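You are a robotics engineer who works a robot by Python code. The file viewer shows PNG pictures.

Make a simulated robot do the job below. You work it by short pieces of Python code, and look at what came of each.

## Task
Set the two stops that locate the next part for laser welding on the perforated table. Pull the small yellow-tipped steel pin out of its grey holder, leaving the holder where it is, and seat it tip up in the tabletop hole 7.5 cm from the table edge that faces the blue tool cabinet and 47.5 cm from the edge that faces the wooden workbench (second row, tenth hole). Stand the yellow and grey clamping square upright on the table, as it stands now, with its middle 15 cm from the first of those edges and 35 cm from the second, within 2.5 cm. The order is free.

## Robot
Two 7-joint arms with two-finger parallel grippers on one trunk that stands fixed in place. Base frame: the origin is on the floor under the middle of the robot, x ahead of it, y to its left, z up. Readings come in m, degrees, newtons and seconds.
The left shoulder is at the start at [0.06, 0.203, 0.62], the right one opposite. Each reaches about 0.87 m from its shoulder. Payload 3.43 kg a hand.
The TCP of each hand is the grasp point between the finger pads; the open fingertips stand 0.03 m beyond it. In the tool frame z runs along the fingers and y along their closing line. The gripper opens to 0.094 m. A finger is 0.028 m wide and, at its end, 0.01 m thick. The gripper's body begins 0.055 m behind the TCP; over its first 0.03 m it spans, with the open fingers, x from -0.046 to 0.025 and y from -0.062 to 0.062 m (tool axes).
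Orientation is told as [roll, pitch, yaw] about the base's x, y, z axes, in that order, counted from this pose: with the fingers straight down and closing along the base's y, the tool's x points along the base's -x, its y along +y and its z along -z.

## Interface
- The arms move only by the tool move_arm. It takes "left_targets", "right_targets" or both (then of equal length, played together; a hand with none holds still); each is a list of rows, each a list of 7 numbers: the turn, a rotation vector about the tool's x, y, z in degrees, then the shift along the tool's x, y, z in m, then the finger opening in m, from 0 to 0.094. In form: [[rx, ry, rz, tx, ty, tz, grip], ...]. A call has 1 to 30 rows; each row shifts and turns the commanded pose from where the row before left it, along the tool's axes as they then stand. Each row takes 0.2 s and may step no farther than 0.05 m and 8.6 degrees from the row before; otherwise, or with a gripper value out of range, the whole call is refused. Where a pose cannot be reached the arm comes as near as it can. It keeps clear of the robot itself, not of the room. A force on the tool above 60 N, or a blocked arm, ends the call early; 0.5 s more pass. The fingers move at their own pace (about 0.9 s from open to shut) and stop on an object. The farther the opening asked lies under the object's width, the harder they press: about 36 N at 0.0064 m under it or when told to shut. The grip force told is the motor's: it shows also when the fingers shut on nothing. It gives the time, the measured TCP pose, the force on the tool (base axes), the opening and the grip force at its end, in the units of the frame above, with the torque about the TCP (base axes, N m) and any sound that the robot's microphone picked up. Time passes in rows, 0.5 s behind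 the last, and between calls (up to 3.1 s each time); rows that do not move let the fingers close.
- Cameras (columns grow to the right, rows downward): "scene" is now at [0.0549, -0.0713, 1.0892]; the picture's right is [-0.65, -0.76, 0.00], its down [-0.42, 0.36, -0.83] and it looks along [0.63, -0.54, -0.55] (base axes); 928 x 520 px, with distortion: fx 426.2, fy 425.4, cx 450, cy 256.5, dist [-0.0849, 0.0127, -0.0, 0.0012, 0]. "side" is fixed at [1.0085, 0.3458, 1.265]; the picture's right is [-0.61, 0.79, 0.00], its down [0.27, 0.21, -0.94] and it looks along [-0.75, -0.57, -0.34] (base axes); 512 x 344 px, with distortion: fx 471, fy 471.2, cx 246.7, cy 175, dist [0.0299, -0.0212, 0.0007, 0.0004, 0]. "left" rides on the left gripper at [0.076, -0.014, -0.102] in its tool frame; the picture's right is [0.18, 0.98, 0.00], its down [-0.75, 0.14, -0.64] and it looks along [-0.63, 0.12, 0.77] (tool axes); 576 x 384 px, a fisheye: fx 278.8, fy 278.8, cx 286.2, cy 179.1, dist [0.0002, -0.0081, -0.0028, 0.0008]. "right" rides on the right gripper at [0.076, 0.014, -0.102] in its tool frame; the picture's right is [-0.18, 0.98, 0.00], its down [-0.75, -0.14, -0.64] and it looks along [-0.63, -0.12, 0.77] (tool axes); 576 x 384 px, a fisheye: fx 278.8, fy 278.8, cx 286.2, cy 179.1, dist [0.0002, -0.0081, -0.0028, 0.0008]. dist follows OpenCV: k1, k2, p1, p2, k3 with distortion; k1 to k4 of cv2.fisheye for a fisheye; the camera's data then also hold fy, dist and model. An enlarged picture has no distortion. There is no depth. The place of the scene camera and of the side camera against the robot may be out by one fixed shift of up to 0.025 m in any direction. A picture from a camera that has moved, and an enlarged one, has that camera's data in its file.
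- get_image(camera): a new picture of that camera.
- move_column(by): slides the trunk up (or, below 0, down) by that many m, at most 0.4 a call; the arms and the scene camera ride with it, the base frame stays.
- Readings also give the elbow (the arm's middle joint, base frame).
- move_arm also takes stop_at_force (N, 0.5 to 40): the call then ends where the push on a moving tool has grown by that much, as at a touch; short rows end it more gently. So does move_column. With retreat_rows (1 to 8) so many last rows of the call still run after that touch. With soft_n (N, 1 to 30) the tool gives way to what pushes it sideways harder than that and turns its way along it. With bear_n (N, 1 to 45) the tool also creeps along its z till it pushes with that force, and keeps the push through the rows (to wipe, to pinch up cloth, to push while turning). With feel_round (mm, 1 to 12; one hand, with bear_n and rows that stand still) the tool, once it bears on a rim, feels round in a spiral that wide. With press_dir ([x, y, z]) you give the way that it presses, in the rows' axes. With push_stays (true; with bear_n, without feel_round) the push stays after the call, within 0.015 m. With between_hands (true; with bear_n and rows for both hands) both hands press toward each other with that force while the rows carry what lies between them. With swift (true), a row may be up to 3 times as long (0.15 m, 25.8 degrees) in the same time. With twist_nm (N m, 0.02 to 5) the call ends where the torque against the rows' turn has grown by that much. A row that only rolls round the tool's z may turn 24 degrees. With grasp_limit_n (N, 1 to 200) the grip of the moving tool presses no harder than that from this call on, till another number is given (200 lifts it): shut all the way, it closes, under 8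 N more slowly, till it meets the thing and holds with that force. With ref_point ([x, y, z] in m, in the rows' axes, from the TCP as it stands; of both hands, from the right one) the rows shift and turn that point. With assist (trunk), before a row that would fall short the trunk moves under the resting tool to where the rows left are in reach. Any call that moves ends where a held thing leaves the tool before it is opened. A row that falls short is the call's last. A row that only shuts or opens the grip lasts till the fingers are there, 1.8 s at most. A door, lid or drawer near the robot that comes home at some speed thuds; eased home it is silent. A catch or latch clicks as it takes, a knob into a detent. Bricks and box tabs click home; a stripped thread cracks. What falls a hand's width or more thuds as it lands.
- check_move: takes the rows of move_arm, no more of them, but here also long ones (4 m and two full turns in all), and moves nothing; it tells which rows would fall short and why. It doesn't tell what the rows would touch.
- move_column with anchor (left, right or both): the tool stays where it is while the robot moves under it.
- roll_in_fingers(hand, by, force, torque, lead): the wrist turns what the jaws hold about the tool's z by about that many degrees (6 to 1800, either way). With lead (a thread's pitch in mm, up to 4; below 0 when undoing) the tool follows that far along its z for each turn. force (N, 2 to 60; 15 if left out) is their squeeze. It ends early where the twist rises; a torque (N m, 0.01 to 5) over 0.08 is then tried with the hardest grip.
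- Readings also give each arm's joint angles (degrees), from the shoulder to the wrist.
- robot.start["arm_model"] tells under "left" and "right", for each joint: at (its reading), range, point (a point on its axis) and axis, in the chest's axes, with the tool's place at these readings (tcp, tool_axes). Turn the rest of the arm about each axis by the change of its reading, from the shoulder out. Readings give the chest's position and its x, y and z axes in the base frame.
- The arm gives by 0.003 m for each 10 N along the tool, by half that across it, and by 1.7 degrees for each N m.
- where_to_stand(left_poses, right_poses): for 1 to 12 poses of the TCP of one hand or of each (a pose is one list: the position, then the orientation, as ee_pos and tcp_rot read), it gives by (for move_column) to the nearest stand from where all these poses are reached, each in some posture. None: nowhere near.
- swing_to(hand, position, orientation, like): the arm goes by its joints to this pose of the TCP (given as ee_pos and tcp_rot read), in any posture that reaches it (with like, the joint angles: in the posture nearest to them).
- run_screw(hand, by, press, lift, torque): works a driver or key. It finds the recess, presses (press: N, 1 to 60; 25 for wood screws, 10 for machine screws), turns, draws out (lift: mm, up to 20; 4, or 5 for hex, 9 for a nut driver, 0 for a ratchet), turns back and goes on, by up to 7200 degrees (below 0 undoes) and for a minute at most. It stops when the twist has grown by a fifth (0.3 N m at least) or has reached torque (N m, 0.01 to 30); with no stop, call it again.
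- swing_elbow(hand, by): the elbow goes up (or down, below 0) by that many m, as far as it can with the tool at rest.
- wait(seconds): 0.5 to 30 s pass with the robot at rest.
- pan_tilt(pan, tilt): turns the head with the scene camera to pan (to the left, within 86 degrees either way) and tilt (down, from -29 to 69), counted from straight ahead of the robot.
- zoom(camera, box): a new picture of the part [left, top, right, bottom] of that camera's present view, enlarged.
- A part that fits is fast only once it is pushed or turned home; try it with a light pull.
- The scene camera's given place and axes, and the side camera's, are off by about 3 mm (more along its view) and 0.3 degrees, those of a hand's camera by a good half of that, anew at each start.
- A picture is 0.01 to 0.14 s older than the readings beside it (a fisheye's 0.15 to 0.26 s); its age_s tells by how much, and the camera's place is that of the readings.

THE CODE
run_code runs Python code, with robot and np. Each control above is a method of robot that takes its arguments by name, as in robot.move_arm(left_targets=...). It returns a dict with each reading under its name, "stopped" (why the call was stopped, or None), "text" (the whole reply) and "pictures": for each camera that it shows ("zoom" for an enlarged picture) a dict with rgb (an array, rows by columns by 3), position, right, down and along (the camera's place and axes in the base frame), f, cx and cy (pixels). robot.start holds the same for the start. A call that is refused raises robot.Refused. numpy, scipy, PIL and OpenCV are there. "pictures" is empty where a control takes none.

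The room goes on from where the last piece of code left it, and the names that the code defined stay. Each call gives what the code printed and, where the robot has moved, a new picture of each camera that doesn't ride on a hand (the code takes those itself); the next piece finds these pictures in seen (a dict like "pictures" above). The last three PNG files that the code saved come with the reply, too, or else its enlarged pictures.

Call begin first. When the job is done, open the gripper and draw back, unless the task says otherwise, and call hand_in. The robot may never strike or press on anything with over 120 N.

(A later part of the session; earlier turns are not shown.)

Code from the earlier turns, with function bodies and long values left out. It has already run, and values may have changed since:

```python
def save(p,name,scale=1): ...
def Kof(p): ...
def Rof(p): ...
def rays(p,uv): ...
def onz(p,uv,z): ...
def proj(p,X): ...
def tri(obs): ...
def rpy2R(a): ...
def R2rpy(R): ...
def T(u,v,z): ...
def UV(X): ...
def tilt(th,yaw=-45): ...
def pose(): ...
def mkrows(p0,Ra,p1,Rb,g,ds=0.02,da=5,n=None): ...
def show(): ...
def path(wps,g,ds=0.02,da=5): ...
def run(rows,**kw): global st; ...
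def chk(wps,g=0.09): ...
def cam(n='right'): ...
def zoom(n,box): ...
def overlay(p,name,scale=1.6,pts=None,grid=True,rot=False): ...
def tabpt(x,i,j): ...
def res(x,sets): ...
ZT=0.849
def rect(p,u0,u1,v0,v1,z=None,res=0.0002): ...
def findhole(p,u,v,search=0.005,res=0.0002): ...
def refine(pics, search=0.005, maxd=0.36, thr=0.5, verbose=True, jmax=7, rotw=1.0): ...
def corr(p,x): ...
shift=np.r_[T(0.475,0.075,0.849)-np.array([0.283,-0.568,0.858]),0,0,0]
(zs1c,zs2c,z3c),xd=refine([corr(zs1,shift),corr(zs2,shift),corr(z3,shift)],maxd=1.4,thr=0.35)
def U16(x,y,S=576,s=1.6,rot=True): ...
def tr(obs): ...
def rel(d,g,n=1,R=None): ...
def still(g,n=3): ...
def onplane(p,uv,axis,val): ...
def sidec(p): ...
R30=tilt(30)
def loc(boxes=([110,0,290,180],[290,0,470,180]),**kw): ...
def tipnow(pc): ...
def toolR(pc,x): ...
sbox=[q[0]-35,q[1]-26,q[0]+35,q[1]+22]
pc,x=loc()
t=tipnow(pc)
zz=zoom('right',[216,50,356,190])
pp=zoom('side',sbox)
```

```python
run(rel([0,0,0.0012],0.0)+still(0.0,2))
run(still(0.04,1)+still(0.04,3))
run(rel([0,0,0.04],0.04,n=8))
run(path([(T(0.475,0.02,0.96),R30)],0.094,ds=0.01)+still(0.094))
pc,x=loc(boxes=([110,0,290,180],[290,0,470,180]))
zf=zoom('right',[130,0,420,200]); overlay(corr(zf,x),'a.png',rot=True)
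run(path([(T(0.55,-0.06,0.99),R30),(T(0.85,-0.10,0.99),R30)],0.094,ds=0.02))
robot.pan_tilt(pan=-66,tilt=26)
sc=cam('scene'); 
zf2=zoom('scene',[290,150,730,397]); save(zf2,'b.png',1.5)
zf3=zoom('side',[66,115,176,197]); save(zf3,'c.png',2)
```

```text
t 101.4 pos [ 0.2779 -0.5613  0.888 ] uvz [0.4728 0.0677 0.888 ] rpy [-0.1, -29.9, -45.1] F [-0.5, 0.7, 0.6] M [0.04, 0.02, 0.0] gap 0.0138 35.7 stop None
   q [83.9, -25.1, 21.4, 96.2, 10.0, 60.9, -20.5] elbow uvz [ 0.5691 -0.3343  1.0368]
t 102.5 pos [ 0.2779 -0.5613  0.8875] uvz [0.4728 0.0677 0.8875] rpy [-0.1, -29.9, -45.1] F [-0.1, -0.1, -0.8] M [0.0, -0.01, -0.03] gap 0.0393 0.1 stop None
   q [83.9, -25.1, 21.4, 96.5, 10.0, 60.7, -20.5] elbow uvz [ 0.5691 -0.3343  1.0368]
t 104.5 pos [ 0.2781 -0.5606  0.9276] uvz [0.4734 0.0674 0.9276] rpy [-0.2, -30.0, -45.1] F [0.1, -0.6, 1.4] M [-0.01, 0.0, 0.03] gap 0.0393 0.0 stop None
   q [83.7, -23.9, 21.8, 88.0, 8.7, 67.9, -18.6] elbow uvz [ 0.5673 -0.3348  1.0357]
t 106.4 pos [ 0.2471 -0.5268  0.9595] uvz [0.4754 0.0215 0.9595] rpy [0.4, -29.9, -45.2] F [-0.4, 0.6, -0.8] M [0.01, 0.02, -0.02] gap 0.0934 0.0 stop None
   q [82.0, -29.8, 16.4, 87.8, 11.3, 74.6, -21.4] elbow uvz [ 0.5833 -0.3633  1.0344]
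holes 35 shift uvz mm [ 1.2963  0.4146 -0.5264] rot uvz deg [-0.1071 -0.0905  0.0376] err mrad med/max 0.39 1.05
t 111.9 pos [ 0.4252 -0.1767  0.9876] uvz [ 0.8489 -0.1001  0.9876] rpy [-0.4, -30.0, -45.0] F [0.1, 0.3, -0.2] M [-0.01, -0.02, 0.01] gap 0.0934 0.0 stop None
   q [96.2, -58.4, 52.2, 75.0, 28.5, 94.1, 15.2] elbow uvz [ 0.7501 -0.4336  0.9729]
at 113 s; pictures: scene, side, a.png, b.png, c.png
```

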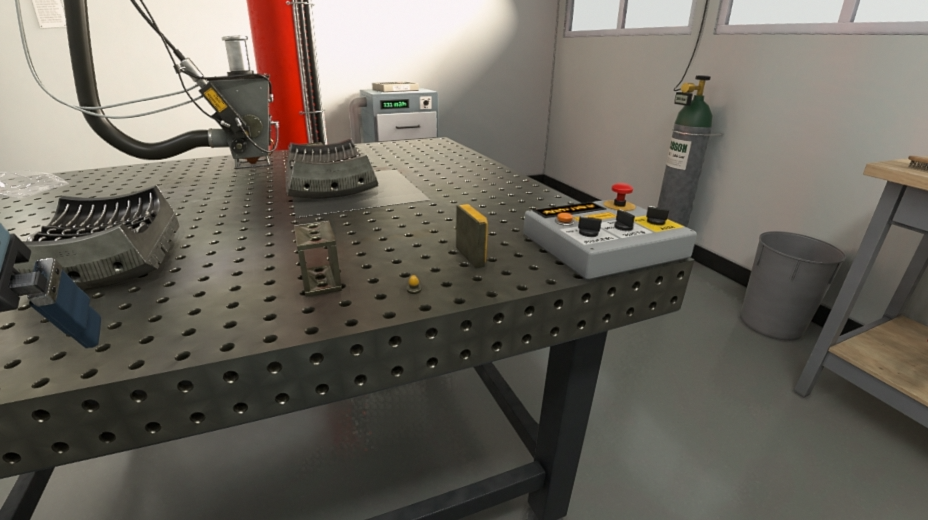

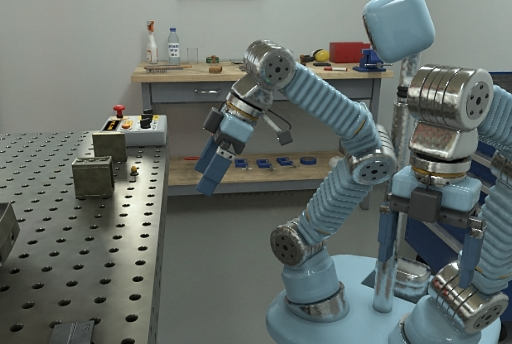

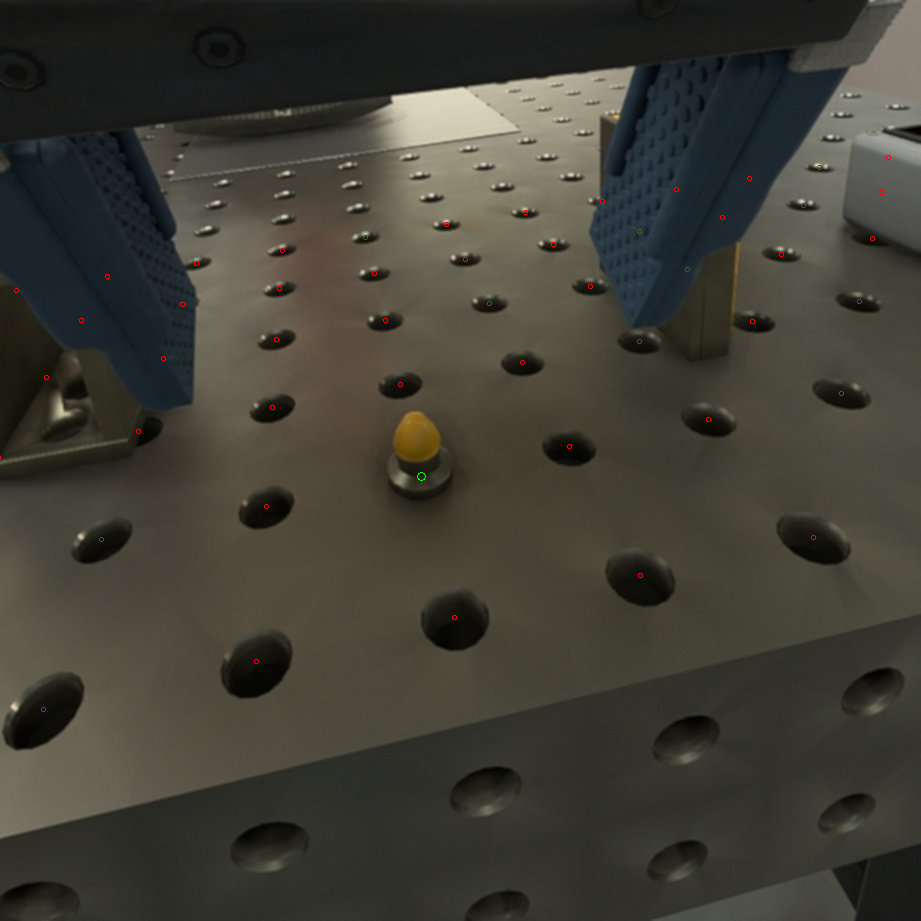

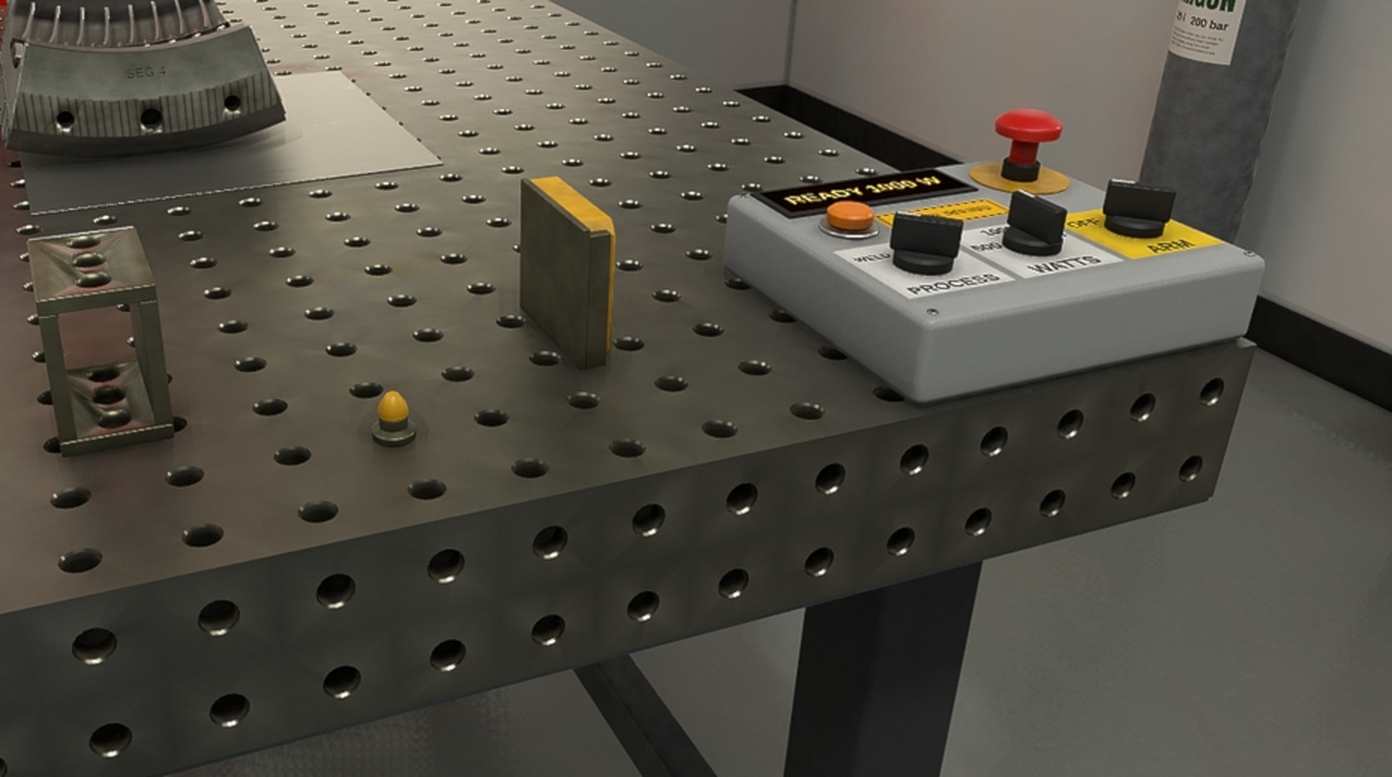

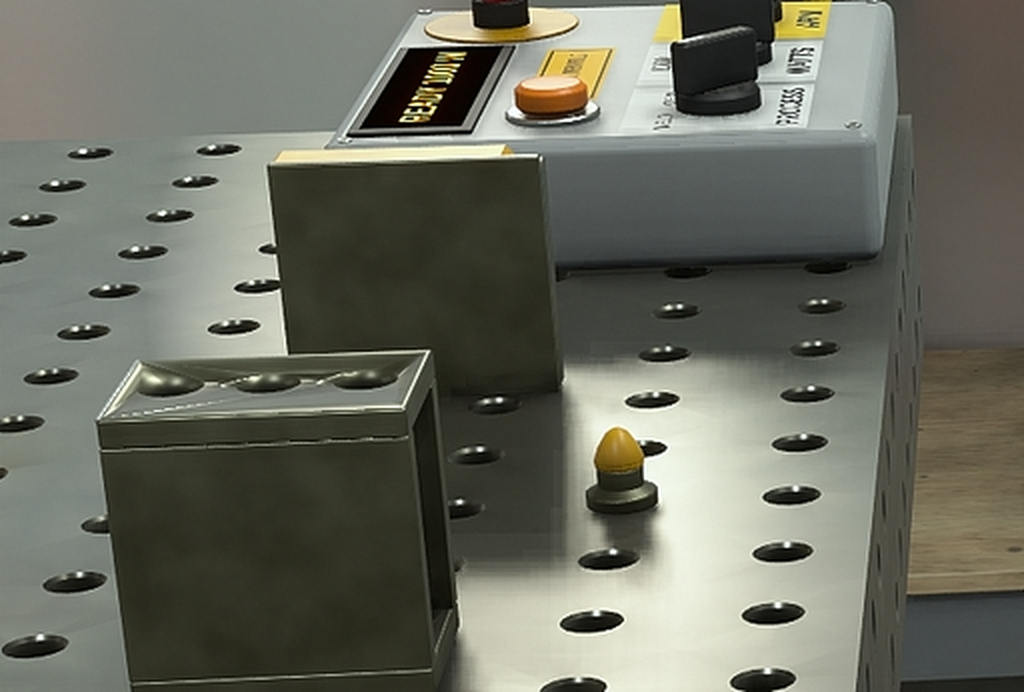

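```python
(zf2c,),_=refine([corr(zf2,shift)],maxd=1.0)
def S(x,y): return [(x+.5)/1.5-.5,(y+.5)/1.5-.5]
corner=UV(onz(zf2c,[S(1256,345)],ZT))[0]; print('corner',corner)
print('pin tip',tr([(zf2c,S(392,391)),(sidec(zf3),[617/2,429/2])]))
print('square foot (back plate near, far)',UV(onz(zf2c,[S(584,367),S(520,303)],ZT)))
print('square top (back far, yellow far, back near)',UV(onz(zf2c,[S(521,180),S(556,176),S(590,233)],0.928)))
print('holder top near corner before/after',UV(onz(zs1c,[[355/2,505/2]],0.929)),UV(onz(sidec(zf3),[[404/2,410/2]],0.929)))
```

```text
holes 43 shift uvz mm [ 4.7767 -1.4471 -1.996 ] rot uvz deg [-0.0634 -0.1006 -0.3174] err mrad med/max 0.21 0.89
corner [ 0.0012 -0.0013  0.849 ]
pin tip (array([0.4752, 0.075 , 0.8727]), array([0.53, 0.53]))
square foot (back plate near, far) [[0.3597 0.1074 0.849 ]
 [0.3608 0.1956 0.849 ]]
square top (back far, yellow far, back near) [[0.364  0.1883 0.928 ]
 [0.343  0.1877 0.928 ]
 [0.3619 0.1013 0.928 ]]
holder top near corner before/after [[0.626 0.11  0.929]] [[0.6252 0.1111 0.929 ]]
at 113 s; pictures: none, as the robot has not moved
```

Request:
hand_in()

```text
Handed in.
```

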